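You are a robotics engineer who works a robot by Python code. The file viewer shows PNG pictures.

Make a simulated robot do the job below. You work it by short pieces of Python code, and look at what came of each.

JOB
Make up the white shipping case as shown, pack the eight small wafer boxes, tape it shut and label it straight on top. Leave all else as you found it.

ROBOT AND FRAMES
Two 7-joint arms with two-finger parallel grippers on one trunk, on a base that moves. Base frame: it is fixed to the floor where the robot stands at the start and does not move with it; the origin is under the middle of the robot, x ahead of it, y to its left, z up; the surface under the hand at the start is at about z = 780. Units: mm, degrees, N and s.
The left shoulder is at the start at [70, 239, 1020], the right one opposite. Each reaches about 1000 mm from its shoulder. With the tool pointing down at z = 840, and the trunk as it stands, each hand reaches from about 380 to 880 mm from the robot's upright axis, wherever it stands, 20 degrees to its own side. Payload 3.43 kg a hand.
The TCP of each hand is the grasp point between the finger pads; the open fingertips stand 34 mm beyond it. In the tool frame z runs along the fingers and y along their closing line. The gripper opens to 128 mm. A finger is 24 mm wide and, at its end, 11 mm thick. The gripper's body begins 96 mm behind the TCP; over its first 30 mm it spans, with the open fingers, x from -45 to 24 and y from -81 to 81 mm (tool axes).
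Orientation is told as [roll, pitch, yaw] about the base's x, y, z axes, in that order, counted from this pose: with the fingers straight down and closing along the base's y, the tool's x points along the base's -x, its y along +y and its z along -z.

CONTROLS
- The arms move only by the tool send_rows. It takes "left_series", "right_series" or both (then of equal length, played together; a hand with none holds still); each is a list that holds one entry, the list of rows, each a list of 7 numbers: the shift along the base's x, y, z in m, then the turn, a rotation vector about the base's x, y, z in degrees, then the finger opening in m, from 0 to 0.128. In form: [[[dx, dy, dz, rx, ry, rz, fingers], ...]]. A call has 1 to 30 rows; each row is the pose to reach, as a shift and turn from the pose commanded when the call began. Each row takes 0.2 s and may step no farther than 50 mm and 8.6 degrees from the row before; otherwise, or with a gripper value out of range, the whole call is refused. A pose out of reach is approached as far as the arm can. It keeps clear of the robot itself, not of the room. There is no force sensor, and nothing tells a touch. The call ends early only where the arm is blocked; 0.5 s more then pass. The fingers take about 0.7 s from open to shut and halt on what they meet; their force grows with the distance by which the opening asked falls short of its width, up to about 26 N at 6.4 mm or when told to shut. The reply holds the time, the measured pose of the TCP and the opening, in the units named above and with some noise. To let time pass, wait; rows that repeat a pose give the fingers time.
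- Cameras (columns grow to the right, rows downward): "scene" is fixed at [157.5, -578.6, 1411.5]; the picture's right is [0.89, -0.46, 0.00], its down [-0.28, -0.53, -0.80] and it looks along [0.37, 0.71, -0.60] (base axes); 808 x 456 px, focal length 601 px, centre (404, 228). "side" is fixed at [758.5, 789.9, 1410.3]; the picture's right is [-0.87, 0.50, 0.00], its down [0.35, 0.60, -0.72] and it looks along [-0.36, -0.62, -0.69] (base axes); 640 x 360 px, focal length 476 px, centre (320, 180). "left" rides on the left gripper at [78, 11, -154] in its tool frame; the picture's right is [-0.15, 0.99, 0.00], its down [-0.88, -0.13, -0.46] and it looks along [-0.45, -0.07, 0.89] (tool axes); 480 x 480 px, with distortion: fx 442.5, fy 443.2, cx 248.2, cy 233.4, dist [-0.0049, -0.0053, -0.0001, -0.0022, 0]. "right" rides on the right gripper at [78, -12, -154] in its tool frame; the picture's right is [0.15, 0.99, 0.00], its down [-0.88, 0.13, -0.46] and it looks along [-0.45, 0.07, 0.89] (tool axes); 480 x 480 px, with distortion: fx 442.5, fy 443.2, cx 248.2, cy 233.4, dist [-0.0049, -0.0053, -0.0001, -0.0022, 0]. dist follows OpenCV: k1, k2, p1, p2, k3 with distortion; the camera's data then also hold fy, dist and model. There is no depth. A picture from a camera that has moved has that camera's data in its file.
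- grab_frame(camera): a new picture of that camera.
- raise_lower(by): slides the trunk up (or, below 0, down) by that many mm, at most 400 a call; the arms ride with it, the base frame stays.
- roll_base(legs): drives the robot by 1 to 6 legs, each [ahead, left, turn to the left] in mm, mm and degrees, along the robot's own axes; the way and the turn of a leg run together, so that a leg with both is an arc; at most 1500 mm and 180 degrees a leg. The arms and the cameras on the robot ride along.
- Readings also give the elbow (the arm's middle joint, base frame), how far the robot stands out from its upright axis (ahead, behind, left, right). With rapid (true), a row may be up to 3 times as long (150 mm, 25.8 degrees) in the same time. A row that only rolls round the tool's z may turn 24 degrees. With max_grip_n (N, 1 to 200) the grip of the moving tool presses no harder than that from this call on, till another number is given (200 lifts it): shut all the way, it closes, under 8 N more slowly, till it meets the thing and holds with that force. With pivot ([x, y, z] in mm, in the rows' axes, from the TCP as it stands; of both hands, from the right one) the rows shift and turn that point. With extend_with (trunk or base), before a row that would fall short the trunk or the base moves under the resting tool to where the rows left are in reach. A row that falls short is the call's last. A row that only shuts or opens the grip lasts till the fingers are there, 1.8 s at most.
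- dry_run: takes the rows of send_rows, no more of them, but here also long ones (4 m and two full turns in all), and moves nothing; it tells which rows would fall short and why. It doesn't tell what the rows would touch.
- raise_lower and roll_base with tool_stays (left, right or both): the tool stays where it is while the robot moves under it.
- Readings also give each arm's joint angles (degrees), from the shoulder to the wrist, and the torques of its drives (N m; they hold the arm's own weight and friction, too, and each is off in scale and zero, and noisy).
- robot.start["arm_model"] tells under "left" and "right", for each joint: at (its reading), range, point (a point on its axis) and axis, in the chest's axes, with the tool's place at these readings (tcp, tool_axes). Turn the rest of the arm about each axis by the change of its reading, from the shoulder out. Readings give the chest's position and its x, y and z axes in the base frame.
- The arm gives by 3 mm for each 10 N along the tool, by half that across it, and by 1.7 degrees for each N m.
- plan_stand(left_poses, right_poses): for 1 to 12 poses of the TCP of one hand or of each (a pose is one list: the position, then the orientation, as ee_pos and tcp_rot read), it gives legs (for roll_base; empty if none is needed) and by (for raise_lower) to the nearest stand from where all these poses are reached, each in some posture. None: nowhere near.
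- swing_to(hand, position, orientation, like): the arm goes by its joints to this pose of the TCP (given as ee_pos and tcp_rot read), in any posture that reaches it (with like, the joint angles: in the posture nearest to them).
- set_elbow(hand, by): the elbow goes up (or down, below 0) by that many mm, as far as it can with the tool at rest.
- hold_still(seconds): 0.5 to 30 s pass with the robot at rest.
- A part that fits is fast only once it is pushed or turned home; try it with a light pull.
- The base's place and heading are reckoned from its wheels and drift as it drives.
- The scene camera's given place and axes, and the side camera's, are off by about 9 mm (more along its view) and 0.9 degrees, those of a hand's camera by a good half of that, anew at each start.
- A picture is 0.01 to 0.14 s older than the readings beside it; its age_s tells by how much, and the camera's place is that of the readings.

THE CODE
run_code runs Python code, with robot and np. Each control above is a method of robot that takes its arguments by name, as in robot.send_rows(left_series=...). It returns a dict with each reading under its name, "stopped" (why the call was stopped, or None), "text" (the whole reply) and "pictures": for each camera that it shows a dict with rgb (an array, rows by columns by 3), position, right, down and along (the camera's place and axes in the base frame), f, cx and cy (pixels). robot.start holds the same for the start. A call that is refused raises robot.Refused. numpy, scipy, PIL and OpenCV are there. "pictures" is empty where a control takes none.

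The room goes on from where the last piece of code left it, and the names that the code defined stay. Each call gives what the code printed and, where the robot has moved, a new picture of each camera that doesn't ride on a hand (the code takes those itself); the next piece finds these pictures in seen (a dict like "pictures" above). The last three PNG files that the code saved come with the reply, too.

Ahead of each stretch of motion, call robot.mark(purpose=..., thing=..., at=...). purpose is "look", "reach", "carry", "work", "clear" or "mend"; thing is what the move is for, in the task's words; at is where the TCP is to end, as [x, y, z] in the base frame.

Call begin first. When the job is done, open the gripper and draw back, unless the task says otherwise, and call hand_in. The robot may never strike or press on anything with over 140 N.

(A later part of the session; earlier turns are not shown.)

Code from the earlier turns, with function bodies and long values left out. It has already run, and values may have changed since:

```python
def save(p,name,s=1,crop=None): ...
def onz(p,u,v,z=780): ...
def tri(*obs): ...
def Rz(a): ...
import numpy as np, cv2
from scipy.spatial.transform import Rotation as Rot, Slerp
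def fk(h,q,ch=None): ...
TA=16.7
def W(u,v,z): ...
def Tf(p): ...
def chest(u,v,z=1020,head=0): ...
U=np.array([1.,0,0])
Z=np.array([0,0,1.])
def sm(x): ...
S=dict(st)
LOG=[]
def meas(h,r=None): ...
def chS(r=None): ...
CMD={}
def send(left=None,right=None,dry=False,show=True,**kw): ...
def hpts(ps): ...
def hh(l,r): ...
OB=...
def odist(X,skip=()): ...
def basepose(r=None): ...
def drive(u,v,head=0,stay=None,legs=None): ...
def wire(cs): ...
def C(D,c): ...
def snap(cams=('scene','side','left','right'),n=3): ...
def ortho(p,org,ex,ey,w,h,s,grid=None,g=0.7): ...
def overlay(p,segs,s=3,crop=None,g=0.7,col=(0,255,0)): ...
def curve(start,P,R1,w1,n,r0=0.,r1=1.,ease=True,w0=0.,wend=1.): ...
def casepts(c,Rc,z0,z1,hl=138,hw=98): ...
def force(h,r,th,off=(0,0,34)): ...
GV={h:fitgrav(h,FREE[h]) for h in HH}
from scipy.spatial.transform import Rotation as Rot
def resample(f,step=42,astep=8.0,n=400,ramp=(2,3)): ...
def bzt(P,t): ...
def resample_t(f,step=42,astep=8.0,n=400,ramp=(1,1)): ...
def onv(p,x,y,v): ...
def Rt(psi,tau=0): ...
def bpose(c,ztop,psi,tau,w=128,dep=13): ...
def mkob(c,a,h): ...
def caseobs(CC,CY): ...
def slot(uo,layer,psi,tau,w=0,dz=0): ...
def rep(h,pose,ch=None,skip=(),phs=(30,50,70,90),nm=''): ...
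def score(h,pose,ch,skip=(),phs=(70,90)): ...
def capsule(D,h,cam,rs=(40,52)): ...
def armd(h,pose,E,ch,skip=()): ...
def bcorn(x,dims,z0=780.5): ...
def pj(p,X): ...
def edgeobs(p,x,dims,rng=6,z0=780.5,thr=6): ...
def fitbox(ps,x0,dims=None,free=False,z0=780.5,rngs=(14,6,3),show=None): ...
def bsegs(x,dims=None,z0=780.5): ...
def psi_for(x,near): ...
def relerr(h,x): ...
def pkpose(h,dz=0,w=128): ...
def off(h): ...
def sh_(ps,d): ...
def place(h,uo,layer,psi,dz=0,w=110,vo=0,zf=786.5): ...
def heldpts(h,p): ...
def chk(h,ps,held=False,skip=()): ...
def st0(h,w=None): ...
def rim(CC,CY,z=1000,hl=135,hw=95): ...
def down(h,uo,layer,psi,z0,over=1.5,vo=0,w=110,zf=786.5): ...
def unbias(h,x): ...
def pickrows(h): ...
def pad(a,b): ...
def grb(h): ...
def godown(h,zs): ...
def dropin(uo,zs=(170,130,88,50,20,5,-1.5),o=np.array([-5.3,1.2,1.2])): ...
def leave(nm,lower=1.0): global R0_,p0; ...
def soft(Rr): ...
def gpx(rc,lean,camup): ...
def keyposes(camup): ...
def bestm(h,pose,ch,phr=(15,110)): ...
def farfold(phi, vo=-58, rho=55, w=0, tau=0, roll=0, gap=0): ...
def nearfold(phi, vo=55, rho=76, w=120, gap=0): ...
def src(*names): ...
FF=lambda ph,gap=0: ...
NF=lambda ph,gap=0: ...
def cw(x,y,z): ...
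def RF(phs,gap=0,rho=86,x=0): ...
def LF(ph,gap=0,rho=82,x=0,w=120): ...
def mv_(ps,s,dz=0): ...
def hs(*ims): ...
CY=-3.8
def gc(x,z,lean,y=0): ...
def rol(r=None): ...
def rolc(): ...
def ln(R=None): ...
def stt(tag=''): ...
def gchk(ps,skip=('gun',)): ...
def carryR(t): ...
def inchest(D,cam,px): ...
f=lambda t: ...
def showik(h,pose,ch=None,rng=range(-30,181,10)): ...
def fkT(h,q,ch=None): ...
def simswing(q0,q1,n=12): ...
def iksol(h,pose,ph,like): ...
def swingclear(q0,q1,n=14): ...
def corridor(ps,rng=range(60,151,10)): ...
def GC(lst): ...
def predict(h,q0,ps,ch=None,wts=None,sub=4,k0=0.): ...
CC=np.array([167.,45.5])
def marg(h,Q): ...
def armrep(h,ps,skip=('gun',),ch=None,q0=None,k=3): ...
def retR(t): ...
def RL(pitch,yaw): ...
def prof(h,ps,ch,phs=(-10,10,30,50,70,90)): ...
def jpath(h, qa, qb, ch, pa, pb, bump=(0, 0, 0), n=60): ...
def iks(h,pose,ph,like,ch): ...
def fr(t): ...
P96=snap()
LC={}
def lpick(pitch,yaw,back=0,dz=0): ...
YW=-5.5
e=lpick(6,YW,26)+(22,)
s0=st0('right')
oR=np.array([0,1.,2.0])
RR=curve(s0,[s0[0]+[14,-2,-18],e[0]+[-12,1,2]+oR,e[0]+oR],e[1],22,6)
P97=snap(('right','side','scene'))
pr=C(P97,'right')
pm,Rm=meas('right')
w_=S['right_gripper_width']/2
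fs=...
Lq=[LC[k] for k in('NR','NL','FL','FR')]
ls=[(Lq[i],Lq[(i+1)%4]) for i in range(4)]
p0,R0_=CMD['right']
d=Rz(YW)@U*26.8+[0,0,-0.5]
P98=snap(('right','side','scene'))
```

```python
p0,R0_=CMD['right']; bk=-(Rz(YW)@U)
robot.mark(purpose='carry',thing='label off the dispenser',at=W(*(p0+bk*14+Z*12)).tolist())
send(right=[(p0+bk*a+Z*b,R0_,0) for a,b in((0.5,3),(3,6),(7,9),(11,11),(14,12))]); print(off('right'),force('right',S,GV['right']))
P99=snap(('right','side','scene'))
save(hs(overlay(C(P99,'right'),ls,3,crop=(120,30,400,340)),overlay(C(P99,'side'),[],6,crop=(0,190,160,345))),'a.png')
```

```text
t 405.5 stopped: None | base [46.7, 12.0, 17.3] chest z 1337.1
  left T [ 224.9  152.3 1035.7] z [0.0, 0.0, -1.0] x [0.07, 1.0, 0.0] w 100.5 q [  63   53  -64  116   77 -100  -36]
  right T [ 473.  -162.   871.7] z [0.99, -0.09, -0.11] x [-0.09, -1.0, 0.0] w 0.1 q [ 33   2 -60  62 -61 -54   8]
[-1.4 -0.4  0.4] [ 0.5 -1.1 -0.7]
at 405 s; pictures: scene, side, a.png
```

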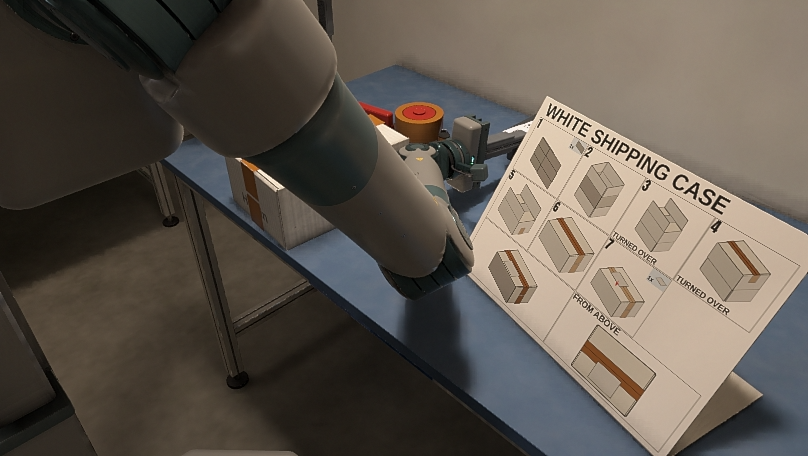

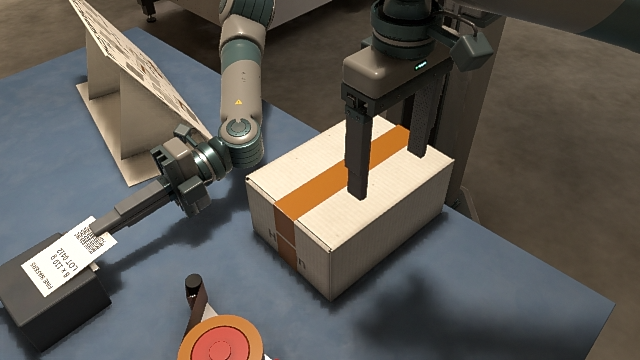

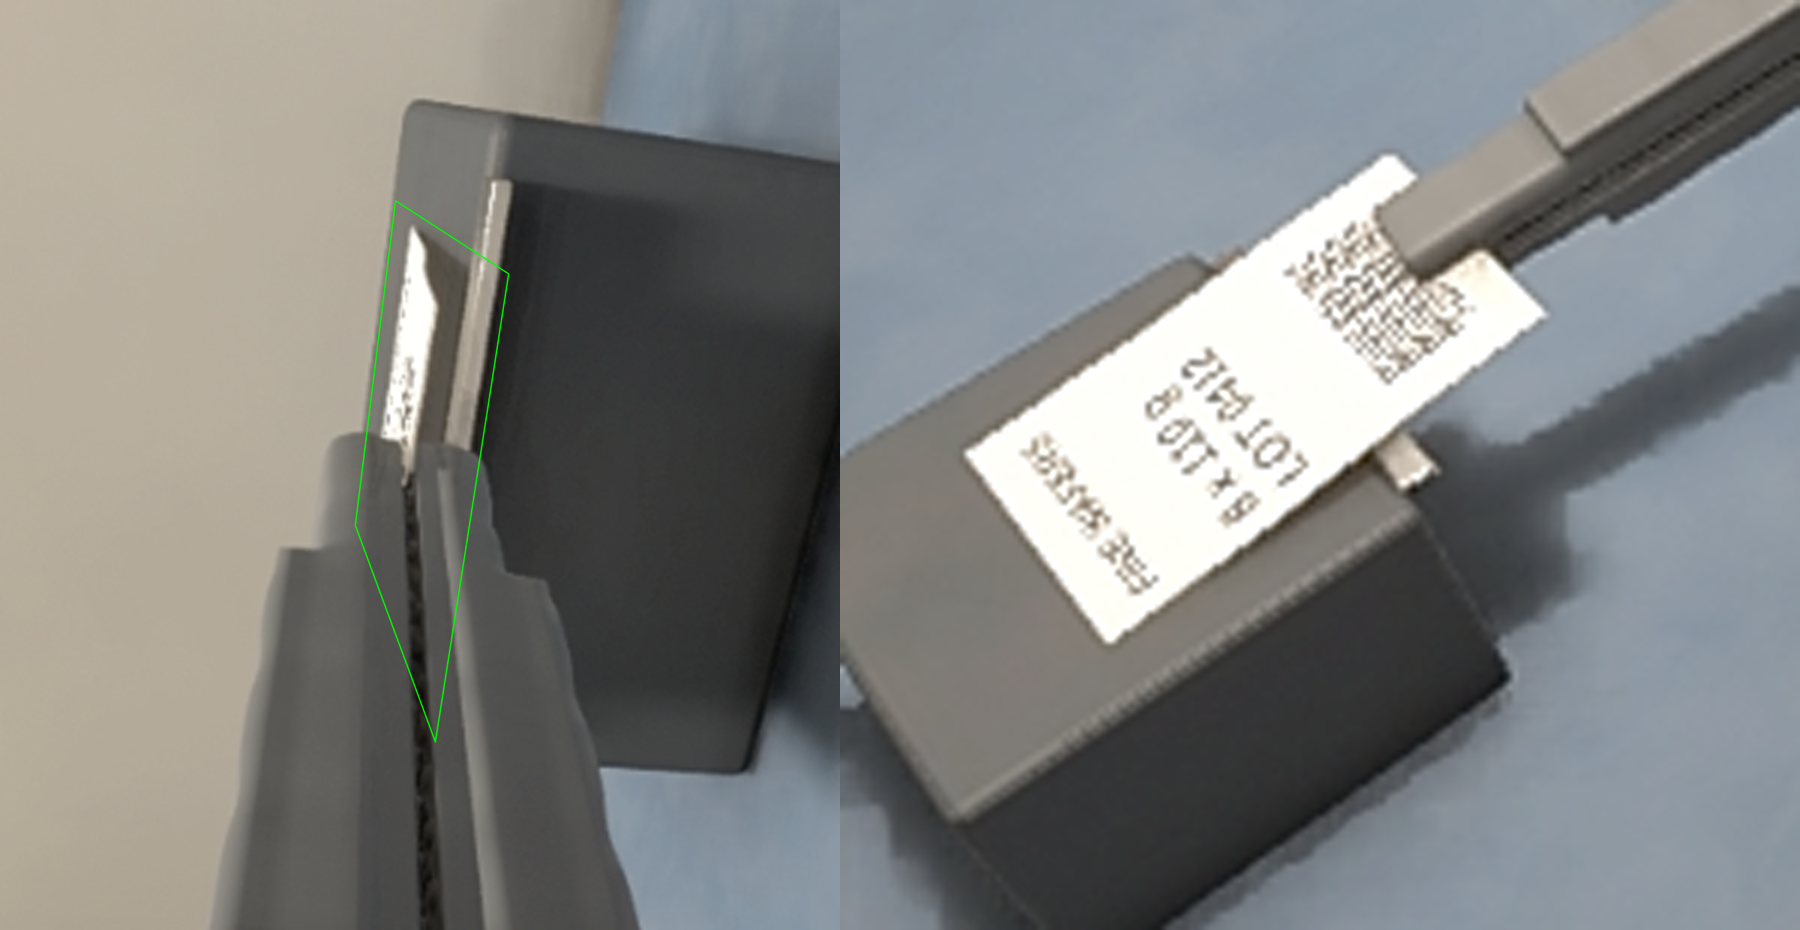

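```python
pc=C(P99,'scene'); c_,R_,hf=OB['card']
org=c_-R_[:,0]*hf[0]*1.0+R_[:,1]*hf[1]
print(R_,c_)
ex=R_[:,0]; ey=-R_[:,1]
im=ortho(pc,c_-ex*hf[0]+R_[:,1]*hf[1],ex,ey,420,300,4.2,grid=None,g=0.9)
save(im,'a.png')
def lplace(x,y,z,pitch,skew=-6.2):
    # (x,y): where the label's near-edge middle is, in the case frame
    R=RL(pitch,CY+skew); return (cw(x,y,z)-16*R[:,2],R,0)
hov=lplace(-52,-53,1025,10)
s0=st0('right'); sl2=Slerp([0,1],Rot.from_matrix([s0[1],hov[1]]))
Pc=[s0[0],s0[0]+[-15,0,90],s0[0]+[-40,10,215],hov[0]+[150,-60,25],hov[0]]
R2=resample(lambda t:(bzt(Pc,t),sl2(t).as_matrix(),0),36,8.0,ramp=(3,4)); print(len(R2))
chk('right',R2); print([round(hh(CMD['left']+(100,),r)) for r in R2])
armrep('right',R2+[lplace(-52,-53,960,10),lplace(-52,-53,925,10)],k=4); send(right=R2,dry=True);
```

```text
[[-0.2  0.5 -0.9]
 [-1.  -0.1  0.2]
 [ 0.   0.9  0.5]] [ 234.1 -490.6  913.2]
18
right car28 car29 cas27 cas35 cas31 cas42 cas55 cas66 cas73 cas76 cas77 cas76 cas73 cas69 cas66 cas64 cas66 cas68 (np.float64(35.1), np.float64(0.5))
[229, 226, 222, 206, 186, 169, 155, 144, 133, 123, 113, 106, 97, 97, 105, 115, 124, 128]
    [ 473 -162  880] [ 33   2 -59  63 -60 -55   7] m 25 E [  14 -378  986]
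    [ 434 -149  985] [ 32   4 -57  87 -48 -67 -15] m 27 E [   7 -395  981]
    [ 321  -98 1044] [ 26  -1 -61 104 -52 -83 -27] m 22 E [ -32 -357  959]
    [ 192  -41 1042] [ 17  -7 -72 109 -65 -94 -30] m 15 E [-100 -304  938]
    [ 103   -4 1029] [  10  -12  -81  107  -75 -100  -29] m 11 E [-156 -271  932]
    [ 96  -1 928] [  8  -9 -82  94 -75 -96 -13] m 14 E [-173 -293  923]
   min margin 11 max dq/row 10.0 arm cas28 cas29 cas37 cas55 cas75 cas94 cas108 cas115 cas115 cas113 cas107 cas107 cas111 cas120 cas131 cas140 cas147 cas151 cas131 cas121
right hand would fall short: row 16, 17, 18 (row 16: the arm would meet the robot's body; short by 20.0 mm and 0.0 degrees; the last pose is in reach with the trunk moved by -450.0 mm; with extend_with the robot looks for a place from which the rows are in reach)
at 405 s; pictures: scene, side, a.png
```

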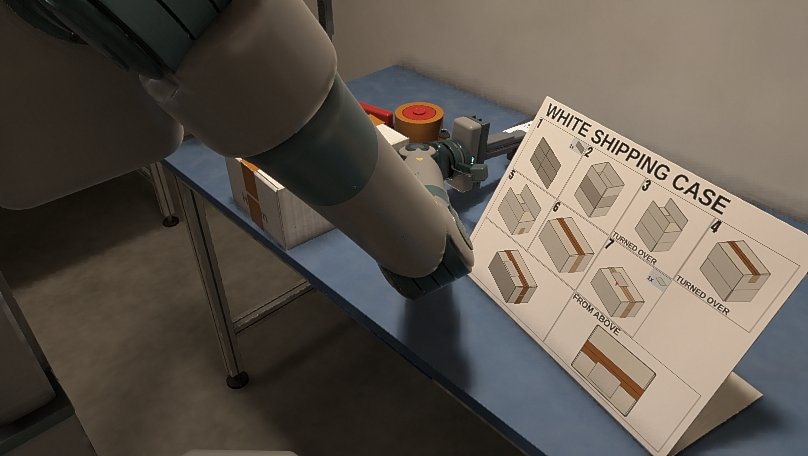

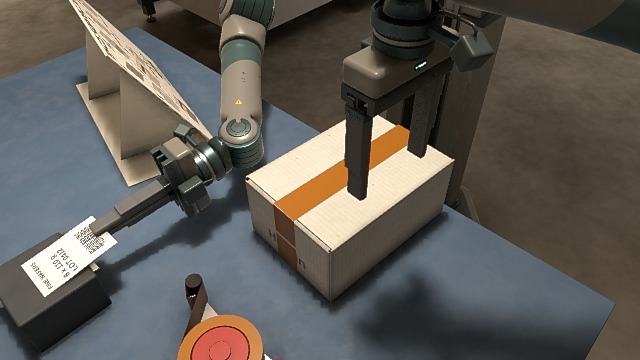

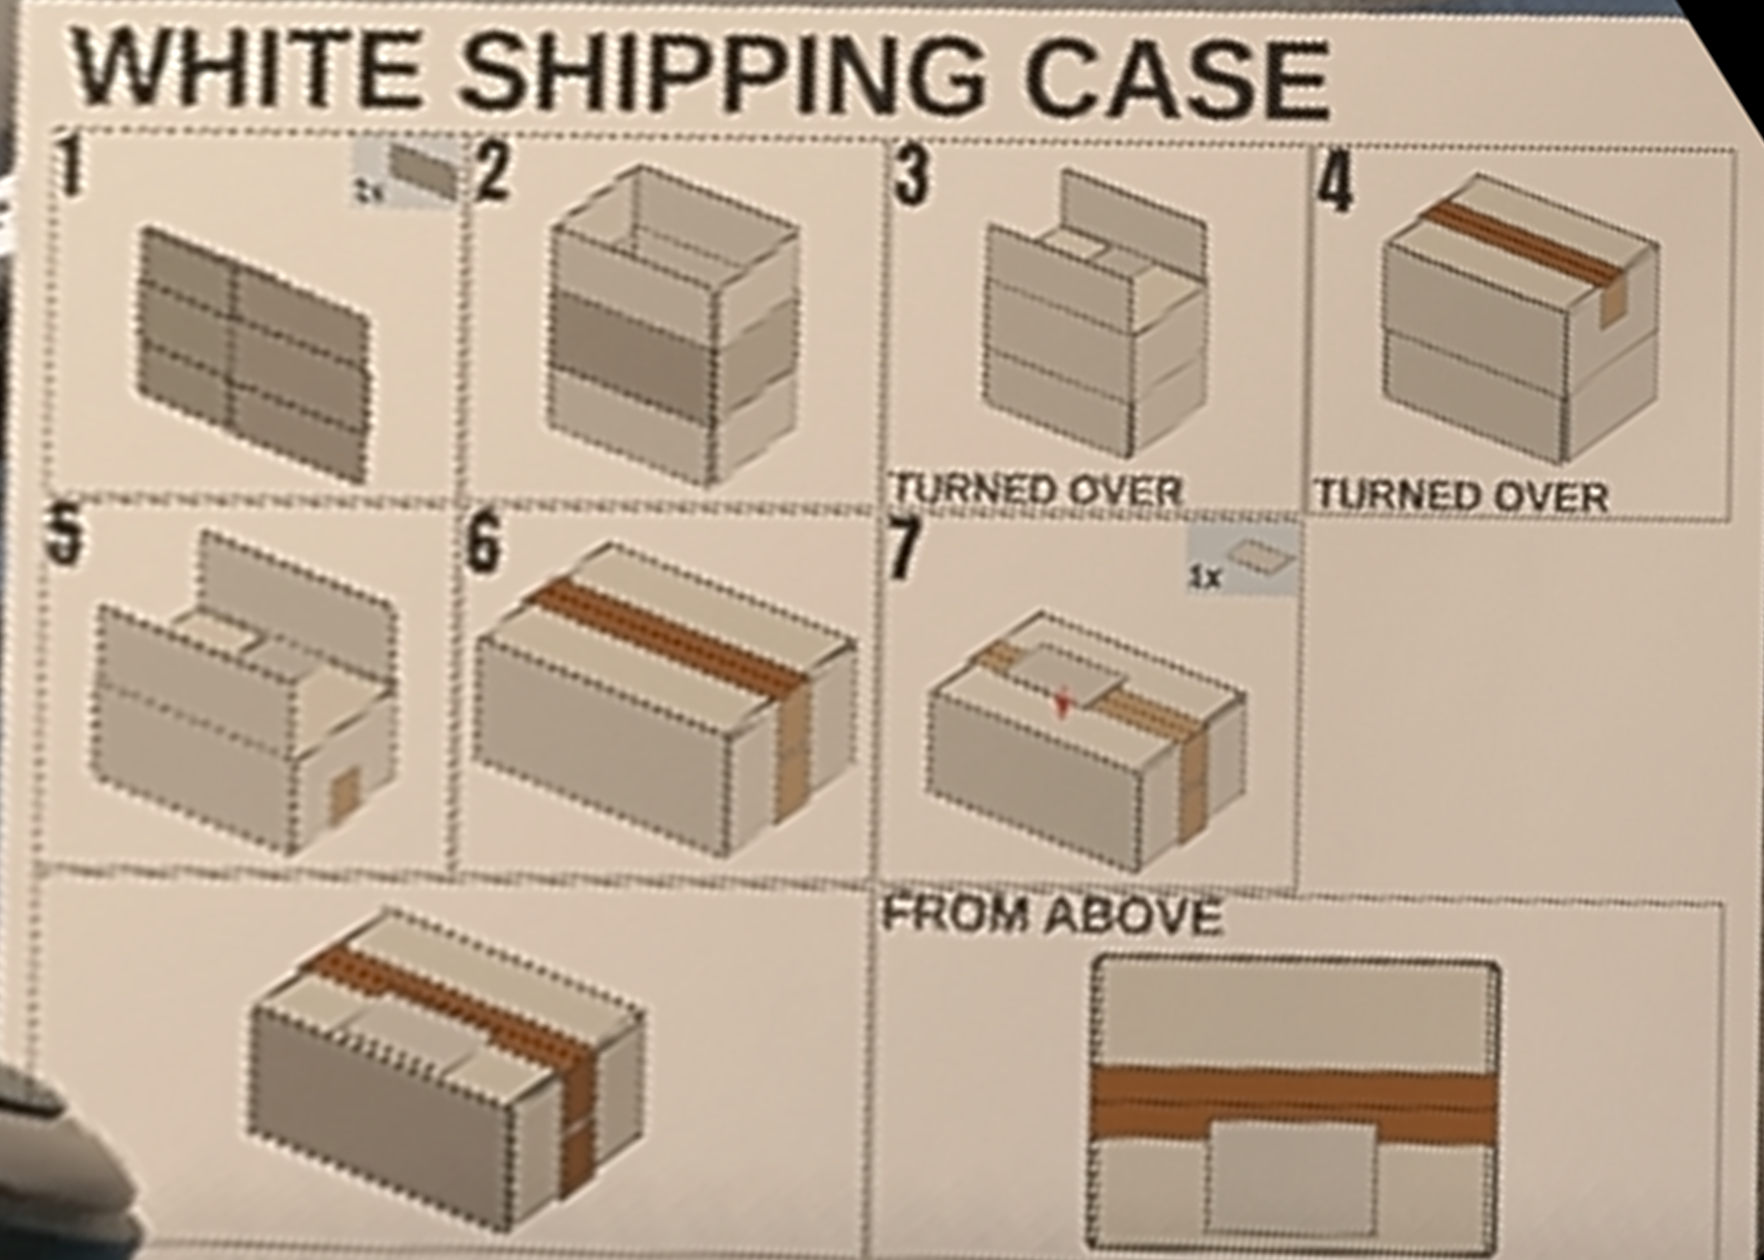

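```python
hov=lplace(-45,-48,975,10)
sl2=Slerp([0,1],Rot.from_matrix([s0[1],hov[1]]))
Pc=[s0[0],s0[0]+[-15,0,80],s0[0]+[-40,10,175],hov[0]+[170,-60,55],hov[0]+[30,-5,15],hov[0]]
fc=lambda t:(bzt(Pc,t),sl2(t).as_matrix(),0)
R2=resample(fc,36,8.0,ramp=(3,4)); print(len(R2)); chk('right',R2)
send(right=R2+[lplace(-52,-48,950,10),lplace(-57,-48,925,10),lplace(-80,-48,928,10),lplace(-110,-48,935,10)],dry=True)
Ra=resample(lambda t:fc(t*0.3),36,8.0,ramp=(2,2)); print([np.round(p[0]).tolist() for p in Ra])
robot.mark(purpose='carry',thing='label to the top of the case',at=W(*lplace(-57,-48,925,10)[0]).tolist())
send(right=Ra)
P100=snap(('right','side','scene'))
save(hs(overlay(C(P100,'right'),[],3,crop=(120,30,400,340)),overlay(C(P100,'side'),[],5,crop=(20,90,220,276))),'a.png')
```

```text
17
right car28 car29 cas26 cas32 cas20 cas24 cas34 cas40 cas42 cas42 cas39 cas35 cas29 cas22 cas18 cas23 cas28 (np.float64(35.9), np.float64(0.5))
right hand would fall short: row 15, 16, 17, 18, 19, 20, 21 (row 15: the arm would meet the robot's body; short by 4.0 mm and 0.0 degrees; the last pose is in reach with the trunk moved by -550.0 mm; with extend_with the robot looks for a place from which the rows are in reach)
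[[472.0, -161.0, 882.0], [468.0, -161.0, 902.0], [457.0, -157.0, 932.0], [441.0, -150.0, 958.0], [427.0, -143.0, 973.0], [419.0, -140.0, 979.0]]
t 407.2 stopped: None | base [46.7, 12.0, 17.3] chest z 1337.7
  left T [ 225.1  152.3 1035.5] z [0.0, 0.0, -1.0] x [0.07, 1.0, 0.0] w 100.5 q [  63   53  -64  116   77 -100  -36]
  right T [ 417.4 -138.1  976.8] z [0.99, -0.11, -0.13] x [-0.11, -0.99, 0.01] w 0.1 q [ 30   4 -58  88 -50 -68 -15]
at 407 s; pictures: scene, side, a.png
```

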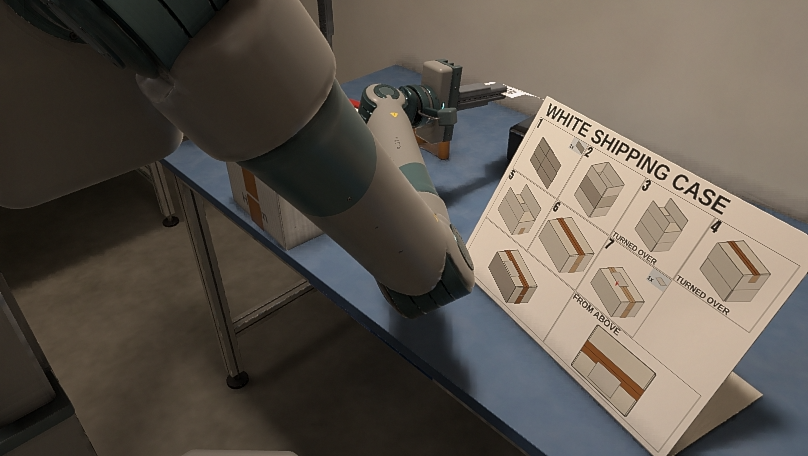

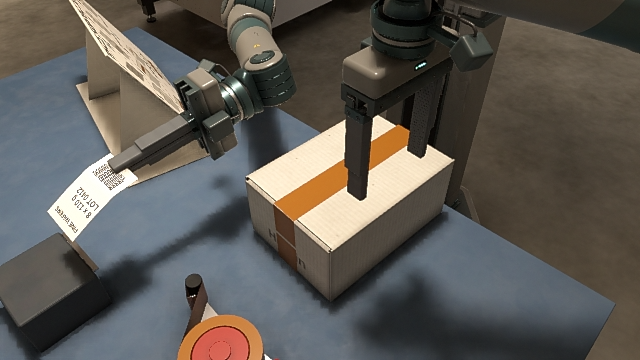

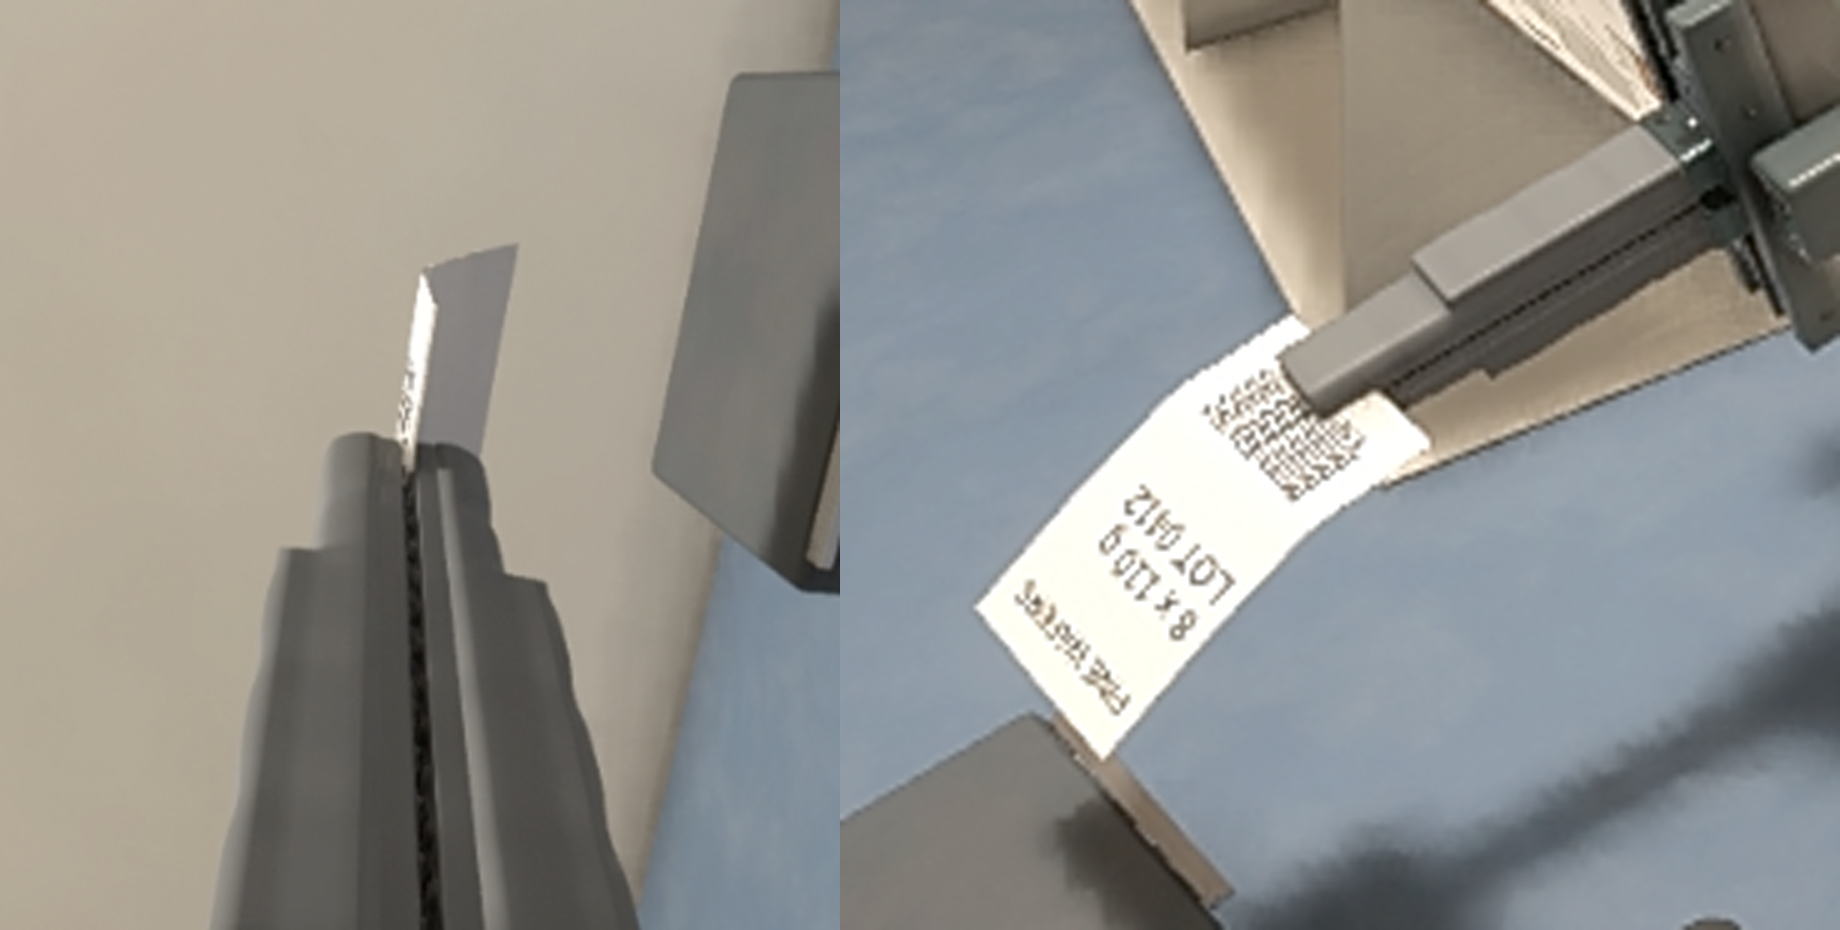

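```python
pr=C(P100,'right'); psd=C(P100,'side'); pm,Rm=meas('right')
X,e_=tri((pr,518/3+120,243/3+30),(psd,(976-840)/5+20,605/5+90)); print('FR',X,e_,Rm.T@(X-pm))
X,e_=tri((pr,437/3+120,303/3+30),(psd,(1290-840)/5+20,316/5+90)); print('NR',X,e_,Rm.T@(X-pm))
print(sorted(set((round(Tf(np.array([r['robot x, y, heading'][0],r['robot x, y, heading'][1],0]))[0],-1),round(Tf(np.array([r['robot x, y, heading'][0],r['robot x, y, heading'][1],0]))[1],-1),round(r['robot x, y, heading'][2]-TA)) for r in LOG)))
qn=np.array(S['right_joint angles'],float); b0=basepose()[0]
for du,dv_,dh in((-100,100,0),(-150,130,0),(-150,200,0),(-200,130,0),(-100,200,0),(-200,200,0),(-150,60,0),(-220,0,0)):
    ch=chest(b0[0]+3+du,b0[1]+3+dv_,1337,0.2+dh); st_=(pm+[du,dv_,0],Rm,0); end=lplace(-57,-48,925,10)
    ps=[(st_[0]+(end[0]-st_[0])*t,Rm,0) for t in np.linspace(0.1,1,8)]+[lplace(-110,-48,935,10)]
    Q=predict('right',qn,ps,ch); E=Tf(fk('right',Q[-2],ch)[2][3])
    print(du,dv_,Q[-2].round(),Q[-1].round(),int(marg('right',Q).min()),'elbow in chest',np.round(E-Tf(ch[0])),'wrist',np.round(end[0]-236*end[1][:,2]-Tf(ch[0])),bestm('left',(cw(25,-48,940),Rz(CY)@Rt(-90)),ch))
```

```text
FR [ 539.  -179.2  937.5] [1.3, 1.3] [ 27.4  22.5 129.5]
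NR [ 433.8 -178.5  974.5] [1.1, 1.1] [38.4 -0.3 20.8]
[(np.float64(-550.0), np.float64(-20.0), 0), (np.float64(-360.0), np.float64(-150.0), -17), (np.float64(-320.0), np.float64(-150.0), 0), (np.float64(-310.0), np.float64(-150.0), 0), (np.float64(-160.0), np.float64(-110.0), 20)]
-100 100 [ 11.   4. -71. 103. -68. -81. -14.] [  6.   2. -73. 107. -72. -88. -18.] 24 elbow in chest [ 158. -240. -420.] wrist [ 266.   94. -368.] (41, 100, -18)
-150 130 [ 14.   7. -67. 102. -64. -77. -14.] [  9.   5. -68. 107. -67. -84. -18.] 27 elbow in chest [ 185. -262. -413.] wrist [ 316.   64. -368.] (35, 95, -27)
-150 200 [ 12.  16. -64. 109. -61. -75. -13.] [  7.  13. -65. 115. -64. -82. -17.] 28 elbow in chest [ 171. -327. -408.] wrist [ 316.   -6. -368.] (27, 85, -27)
-200 130 [ 18.   6. -64.  97. -60. -74. -12.] [ 14.   4. -65. 103. -63. -82. -17.] 26 elbow in chest [ 216. -255. -403.] wrist [ 366.   64. -368.] (31, 85, -37)
-100 200 [  8.  17. -67. 114. -65. -78. -14.] [  3.  14. -68. 118. -70. -85. -18.] 25 elbow in chest [ 139. -334. -413.] wrist [ 266.   -6. -368.] (30, 85, -18)
-200 200 [ 16.  14. -62. 104. -57. -72. -12.] [ 12.  12. -62. 110. -60. -80. -17.] 28 elbow in chest [ 203. -318. -400.] wrist [ 366.   -6. -368.] (22, 85, -37)
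-150 60 [ 16.  -2. -69.  93. -66. -79. -12.] [ 11.  -4. -71.  98. -69. -86. -16.] 19 elbow in chest [ 195. -197. -408.] wrist [ 316.  134. -368.] (42, 100, -29)
-220 0 [ 23. -11. -67.  75. -63. -75.  -7.] [ 19. -13. -68.  81. -65. -82. -12.] 10 elbow in chest [ 245. -130. -375.] wrist [ 386.  194. -368.] (41, 100, -45)
at 407 s; pictures: none, as the robot has not moved
```

```python
robot.mark(purpose='carry',thing='label to the top of the case',at=W(*lplace(-55,-48,923,10)[0]).tolist())
drive(-455,-22,0,stay='both')
P101=snap()
segs=wire(casepts(CC,Rz(CY),781,904.5))
save(hs(overlay(C(P101,'left'),segs,1.9),overlay(C(P96,'left'),segs,1.9)),'a.png')
```

```text
left meas-cmd [3.6 1.7 0.4] 0.1
right meas-cmd [ 2.6  2.1 -2.9] 0.5
base T [-449.7  -20.3    0. ] -0.4
t 412.4 stopped: None | base [-129.3, 96.4, 16.7] chest z 1337.4
  left T [ 228.6  151.7 1035.4] z [0.0, 0.0, -1.0] x [0.07, 1.0, 0.0] w 100.5 q [  71   28  -68   85   72 -101  -42]
  right T [ 422.1 -137.6  976.3] z [0.98, -0.11, -0.13] x [-0.11, -0.99, 0.0] w 0.1 q [ 42  11 -52  69 -42 -48  -8]
at 412 s; pictures: scene, side, a.png
```

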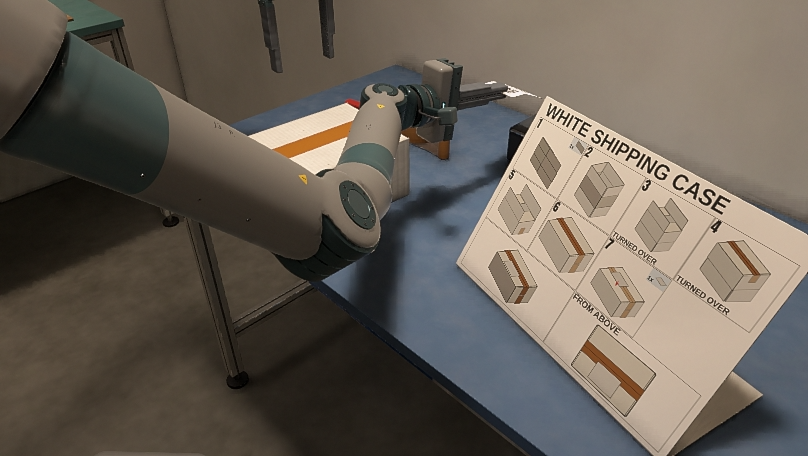

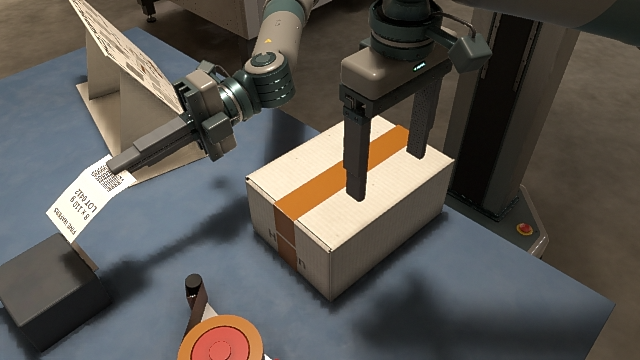

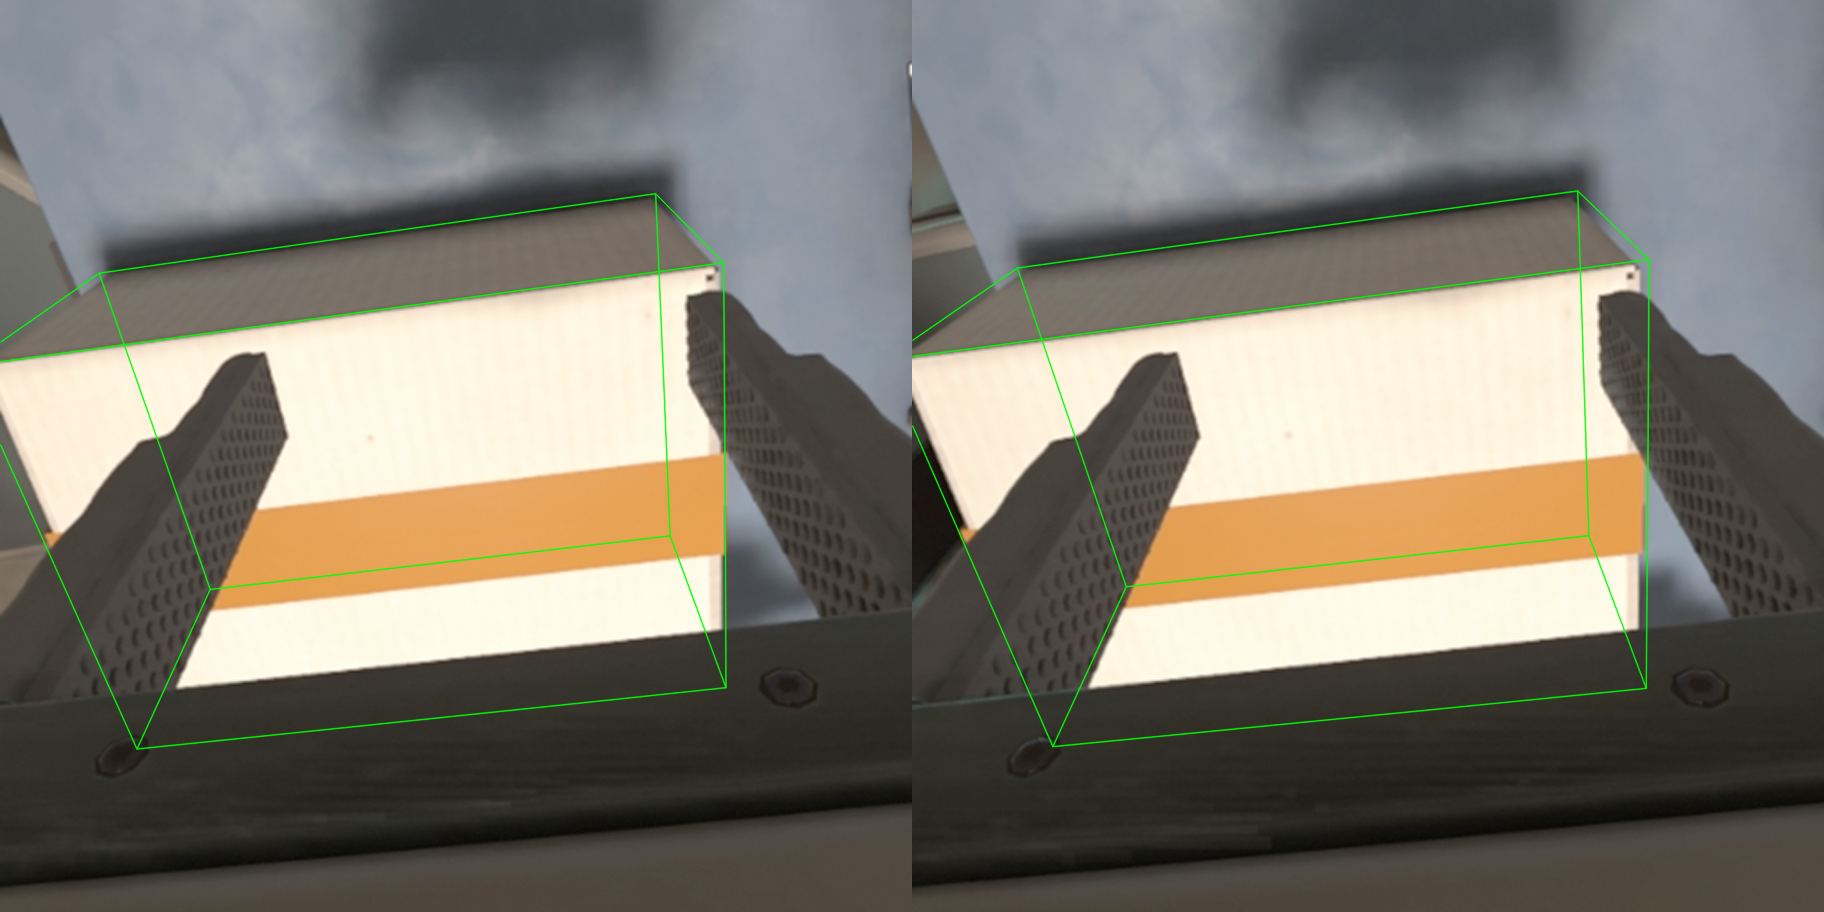

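```python
CC=np.array([168.,45.5]); OB['case']=(cw(0,0,843),Rz(CY),np.array([138,98.5,62.]))
def lplace(x,y,z,pitch,skew=-5.9):
    R=RL(pitch,CY+skew); return (cw(x,y,z)-R@np.array([1.1,0,17]),R,0)
hov=lplace(-50,-48,966,10); s0=st0('right')
sl2=Slerp([0,1],Rot.from_matrix([s0[1],hov[1]]))
Pc=[s0[0],s0[0]+[-70,30,45],hov[0]+[120,-35,65],hov[0]+[5,0,35],hov[0]]
R2=resample(lambda t:(bzt(Pc,t),sl2(t).as_matrix(),0),36,8.0,ramp=(3,4)); print(len(R2)); chk('right',R2)
eL=(cw(3,22,1030),Rz(CY)@Rt(-90),124); l0=st0('left')
LL=[(l0[0]+(eL[0]-l0[0])*float(sm(np.clip((t-0.35)/0.65,0,1))),eL[1],100+24*t) for t in np.linspace(0,1,len(R2)+1)[1:]]
print([round(hh(l,r)) for l,r in zip(LL,R2)]); armrep('right',R2,k=5); armrep('left',LL,k=20)
r=send(left=LL+[LL[-1]]*4,right=R2+[lplace(-50,-48,946,10),lplace(-55,-48,923,10),lplace(-80,-48,928,10),lplace(-115,-48,945,10)],dry=True)
if 'every row is in reach' in r['text'] and min(odist(hpts(p))[1] for p in R2)>=12:
    send(left=LL,right=R2); print(off('left'),off('right'))
    P102=snap()
    tg=[cw(x,y,905) for x,y in((-57,-85.5),(-57,-10.5),(57,-10.5),(57,-85.5))]; tgs=[(tg[i],tg[(i+1)%4]) for i in range(4)]
    segs=wire(casepts(CC,Rz(CY),781,904.5))
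    save(hs(overlay(C(P102,'left'),segs+tgs,1.9),overlay(C(P102,'right'),segs+tgs,1.9)),'a.png')
```

```text
14
right cas20 cas21 cas27 cas36 cas42 cas45 cas46 cas45 cas42 cas35 cas27 cas26 cas30 cas32 (np.float64(35.4), np.float64(0.4))
[177, 168, 157, 144, 131, 117, 95, 72, 51, 46, 58, 55, 46, 43]
    [ 412 -137  984] [ 41  11 -52  71 -41 -50  -8] m 34 E [ -84 -319 1029]
    [ 282  -72 1017] [ 32  11 -55  97 -42 -70 -20] m 33 E [-137 -314  986]
    [128  -4 996] [ 20   5 -65 109 -56 -85 -23] m 28 E [-218 -270  939]
    [ 99   5 969] [ 17   5 -67 107 -60 -85 -20] m 27 E [-242 -265  930]
   min margin 28 max dq/row 6.0 arm cas69 cas74 cas79 cas85 cas89 cas89 cas89 cas94 cas105 cas120 cas132 cas139 cas141 cas139
    [ 225  150 1035] [  71   28  -68   85   72 -100  -42] m 14 E [  -4  394 1221]
    [ 172   67 1030] [  69   23  -70   94   71 -103  -28] m 12 E [   7  355 1203]
   min margin 12 max dq/row 2.0 arm cas308 cas308 cas308 cas308 cas308 cas307 cas304 cas301 cas298 cas293 cas290 cas286 cas284 cas283
every row is in reach
!! off left [3.5 2.1 1.8] 0.3
!! off right [ 4.4  2.  -1.3] 0.6
t 415.6 stopped: None | base [-129.3, 96.4, 16.7] chest z 1335.5
  left T [ 176.    69.4 1031.8] z [-0.0, -0.0, -1.0] x [0.06, 1.0, -0.0] w 124.6 q [  72   23  -73   93   74 -100  -28]
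  right T [103.    6.8 967.7] z [0.97, -0.16, -0.18] x [-0.16, -0.99, 0.01] w 0.1 q [ 17   5 -67 108 -60 -85 -21]
[3.5 2.1 1.8] [ 4.4  2.  -1.3]
at 416 s; pictures: scene, side, a.png
```

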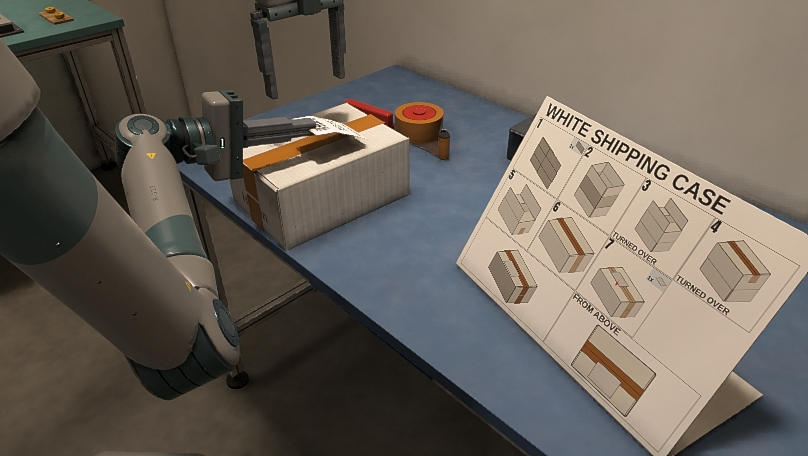

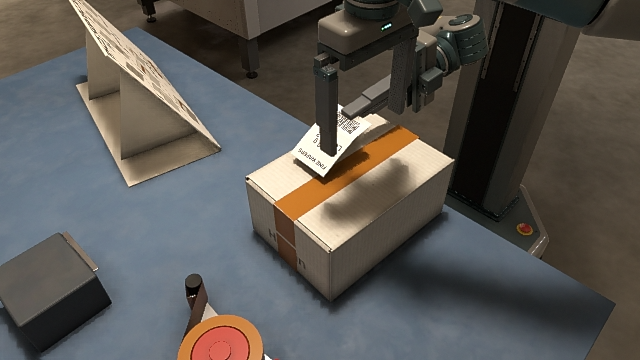

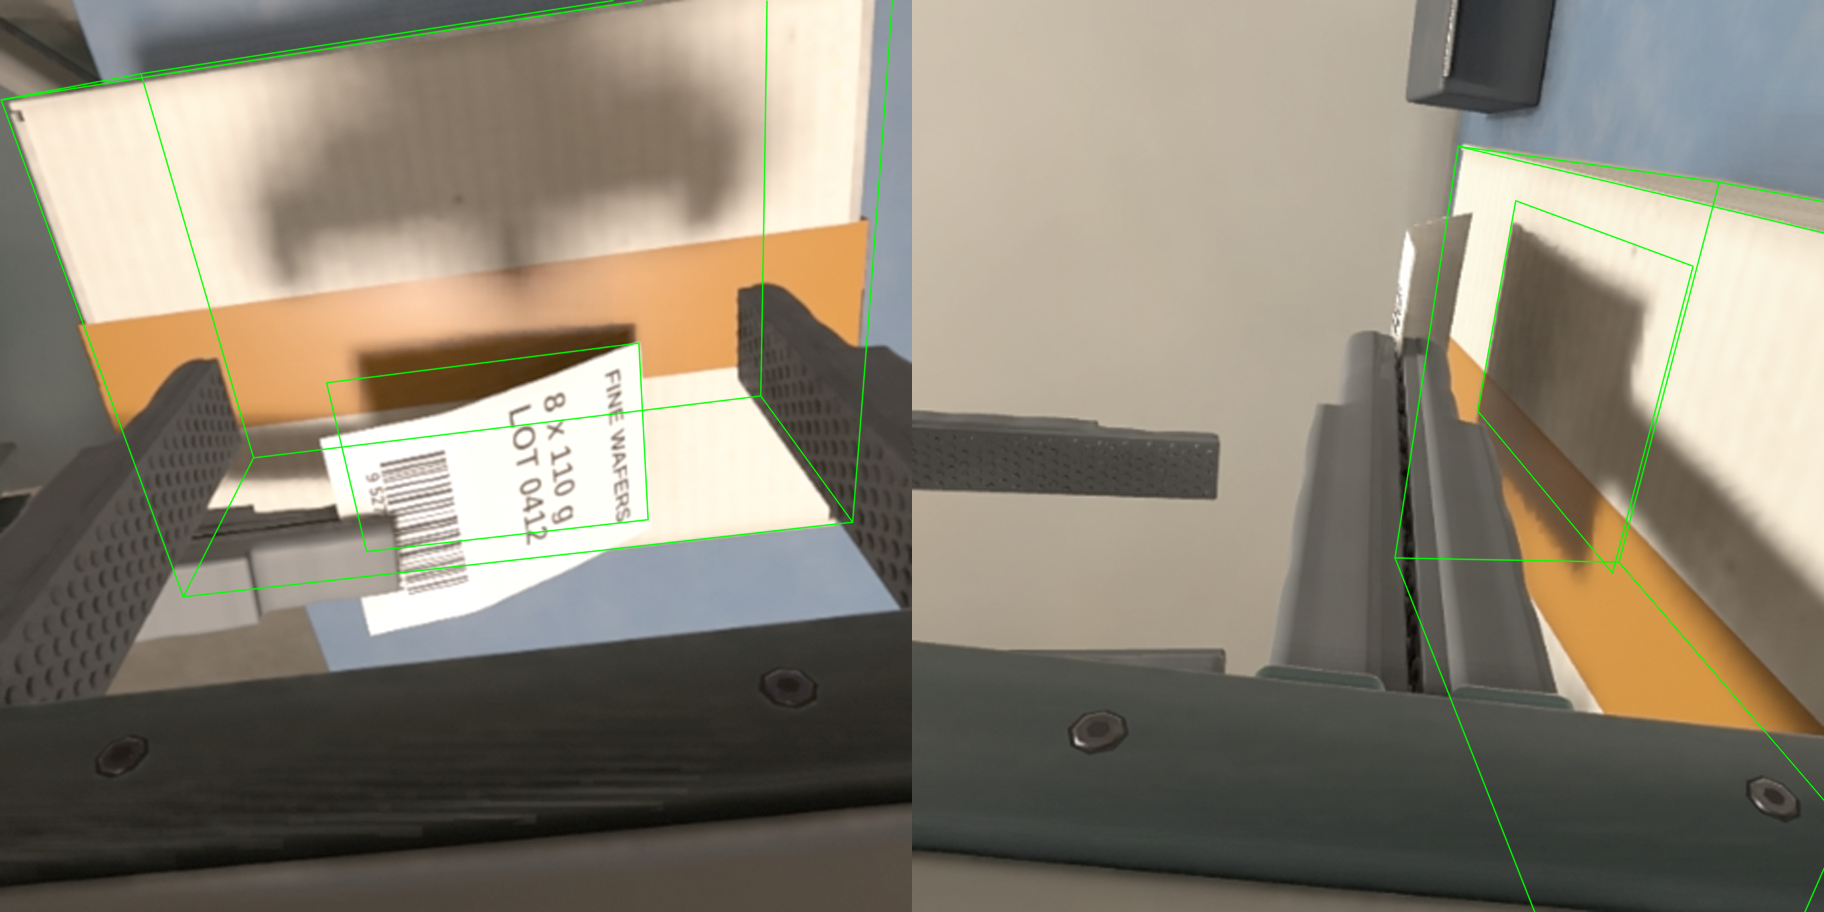

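```python
pl=C(P102,'left'); pr=C(P102,'right'); psd=C(P102,'side')
def tocase(X): return np.r_[(Rz(-CY)@(np.array(X)-[CC[0],CC[1],0]))[:2],X[2]]
def zoom(p,box,s,g=2.0):
    a=(255*(p['rgb'][box[1]:box[3],box[0]:box[2]]/255.)**g).astype(np.uint8); return cv2.resize(a,None,fx=s,fy=s,interpolation=cv2.INTER_CUBIC)
save(hs(zoom(pl,(150,160,360,350),5,3.5),zoom(psd,(280,90,390,195),9,2.5))[:, :1990],'a.png')
for n,px in dict(tNL=(80,326),tFL=(866,222),tR1=(250,423),tR2=(738,367),cNL=(10,105),cFR=(846,523),cR=(660,546)).items(): print(n,tocase(onz(pl,px[0]/1.9,px[1]/1.9,905)))
```

```text
tNL [-139.1   22.8  905. ]
tFL [134.4  22.2 905. ]
tR1 [-89.1 -22.6 905. ]
tR2 [ 92.1 -24.5 905. ]
cNL [-135.5   96.2  905. ]
cFR [135.2 -97.7 905. ]
cR [ 61.2 -98.7 905. ]
at 416 s; pictures: a.png
```

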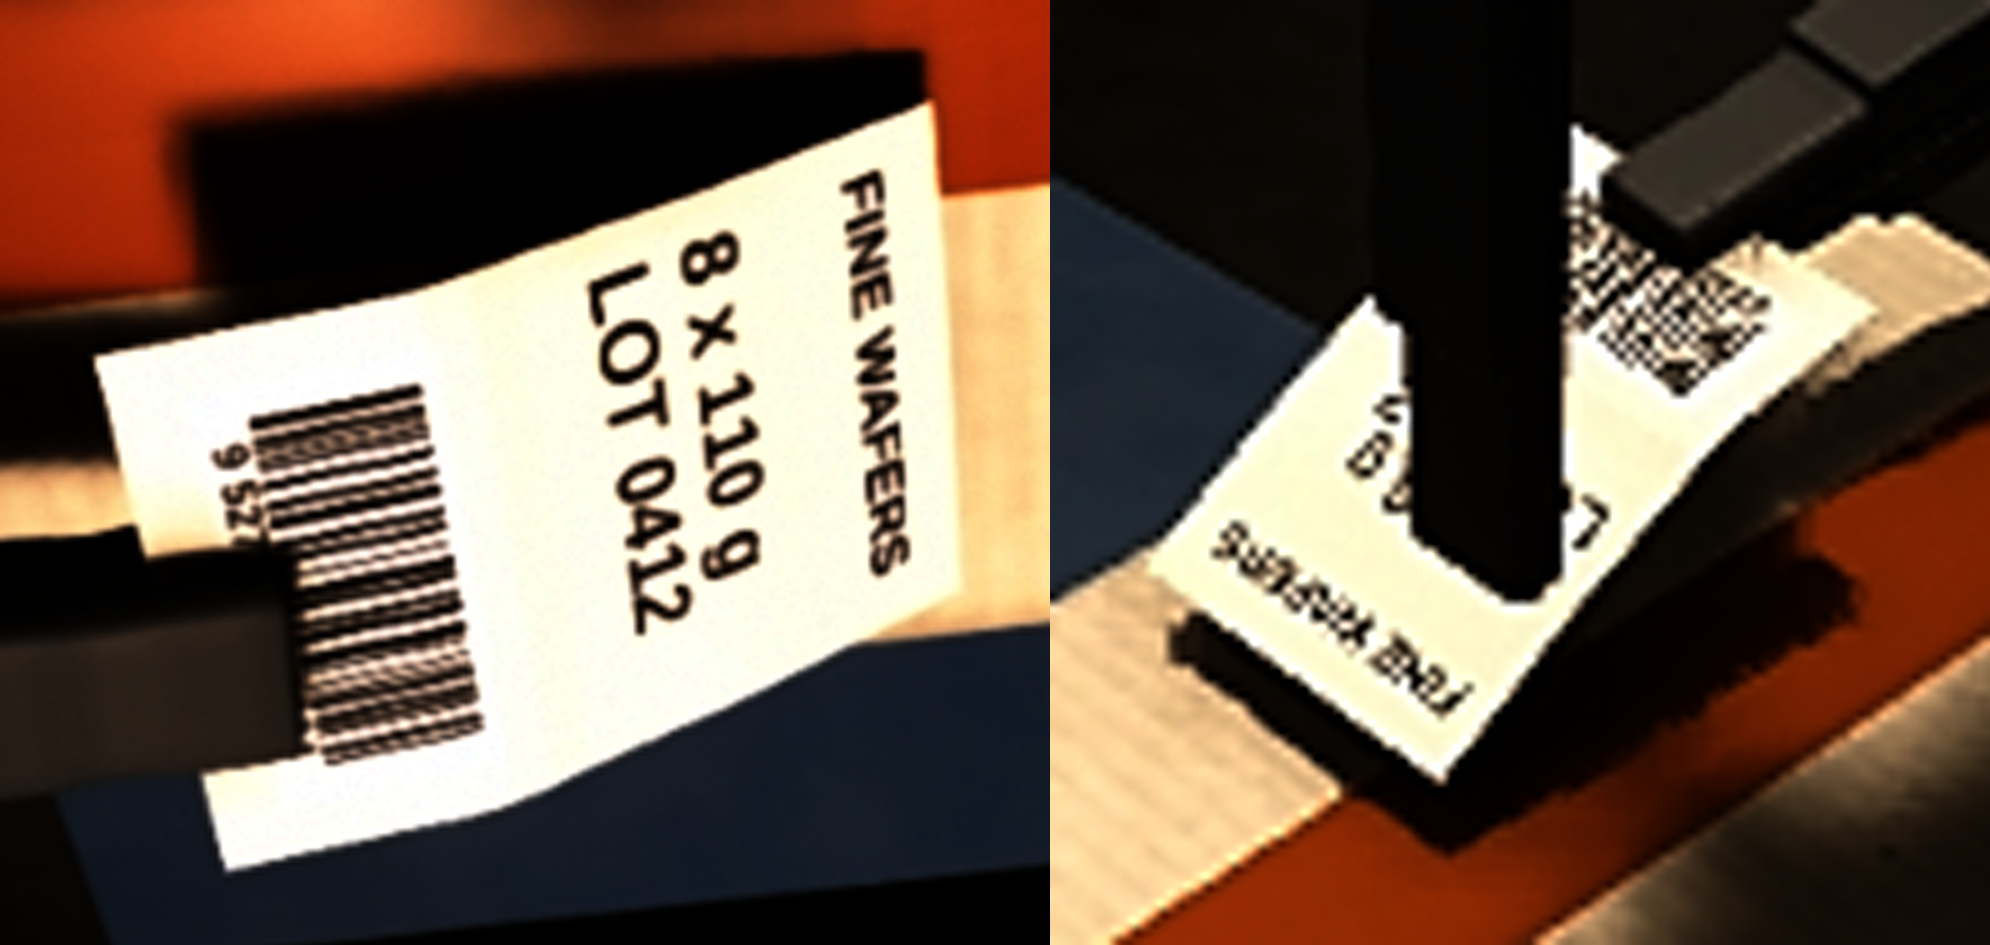

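```python
L_=lambda x,y:(pl,x/5+150,y/5+160); S_=lambda x,y:(psd,(x-1050)/9+280,y/9+90); R__=lambda x,y:(pr,(x-912)/1.9,y/1.9)
ob={'NL':[L_(95,357),S_(1880,308)],'NR':[L_(227,872),S_(1572,120),R__(1414,262)],'FL':[L_(933,99),S_(1443,786)],'FR':[L_(965,590),S_(1146,570),R__(1472,213)]}
LQ={}
for k,o in ob.items():
    X,e_=tri(*o); LQ[k]=tocase(X); print(k,LQ[k],e_)
for k in('NR','FR'):
    X,e_=tri(ob[k][0],ob[k][2]); print(k,'hands',tocase(X),e_)
for a,b in(('NR','NL'),('FR','FL'),('NR','FR'),('NL','FL')):
    d=LQ[b]-LQ[a]; print(a,b,round(np.linalg.norm(d),1),round(np.degrees(np.arctan2(d[1],d[0])),1),round(d[2],1))
for zn,zf in((964.5,921),(964.5,925)):
    q={k:tocase(onz(*ob[k][0],zn if k[0]=='N' else zf)) for k in ob}; print(q)
```

```text
NL [-47.4  -5.3 964.6] [0.5, 0.5]
NR [-47.4 -80.1 964.3] [0.3, 1.4, 1.5]
FL [ 55.3  -4.8 919.6] [0.6, 0.6]
FR [ 56.1 -80.2 919.9] [0.5, 0.8, 0.3]
NR hands [-47.4 -79.6 963.8] [0.9, 0.9]
FR hands [ 56.  -79.9 919.7] [0.1, 0.1]
NR NL 74.8 90.0 0.3
FR FL 75.4 90.6 -0.3
NR FR 112.7 -0.1 -44.4
NL FL 112.1 0.2 -45.0
{'NL': array([-47.6,  -4.8, 964.5]), 'NR': array([-47.1, -80.1, 964.5]), 'FL': array([ 54.8,  -3.7, 921. ]), 'FR': array([ 55.8, -78.9, 921. ])}
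{'NL': array([-47.6,  -4.8, 964.5]), 'NR': array([-47.1, -80.1, 964.5]), 'FL': array([ 54.2,  -2.1, 925. ]), 'FR': array([ 55.2, -76.2, 925. ])}
at 416 s; pictures: none, as the robot has not moved
```

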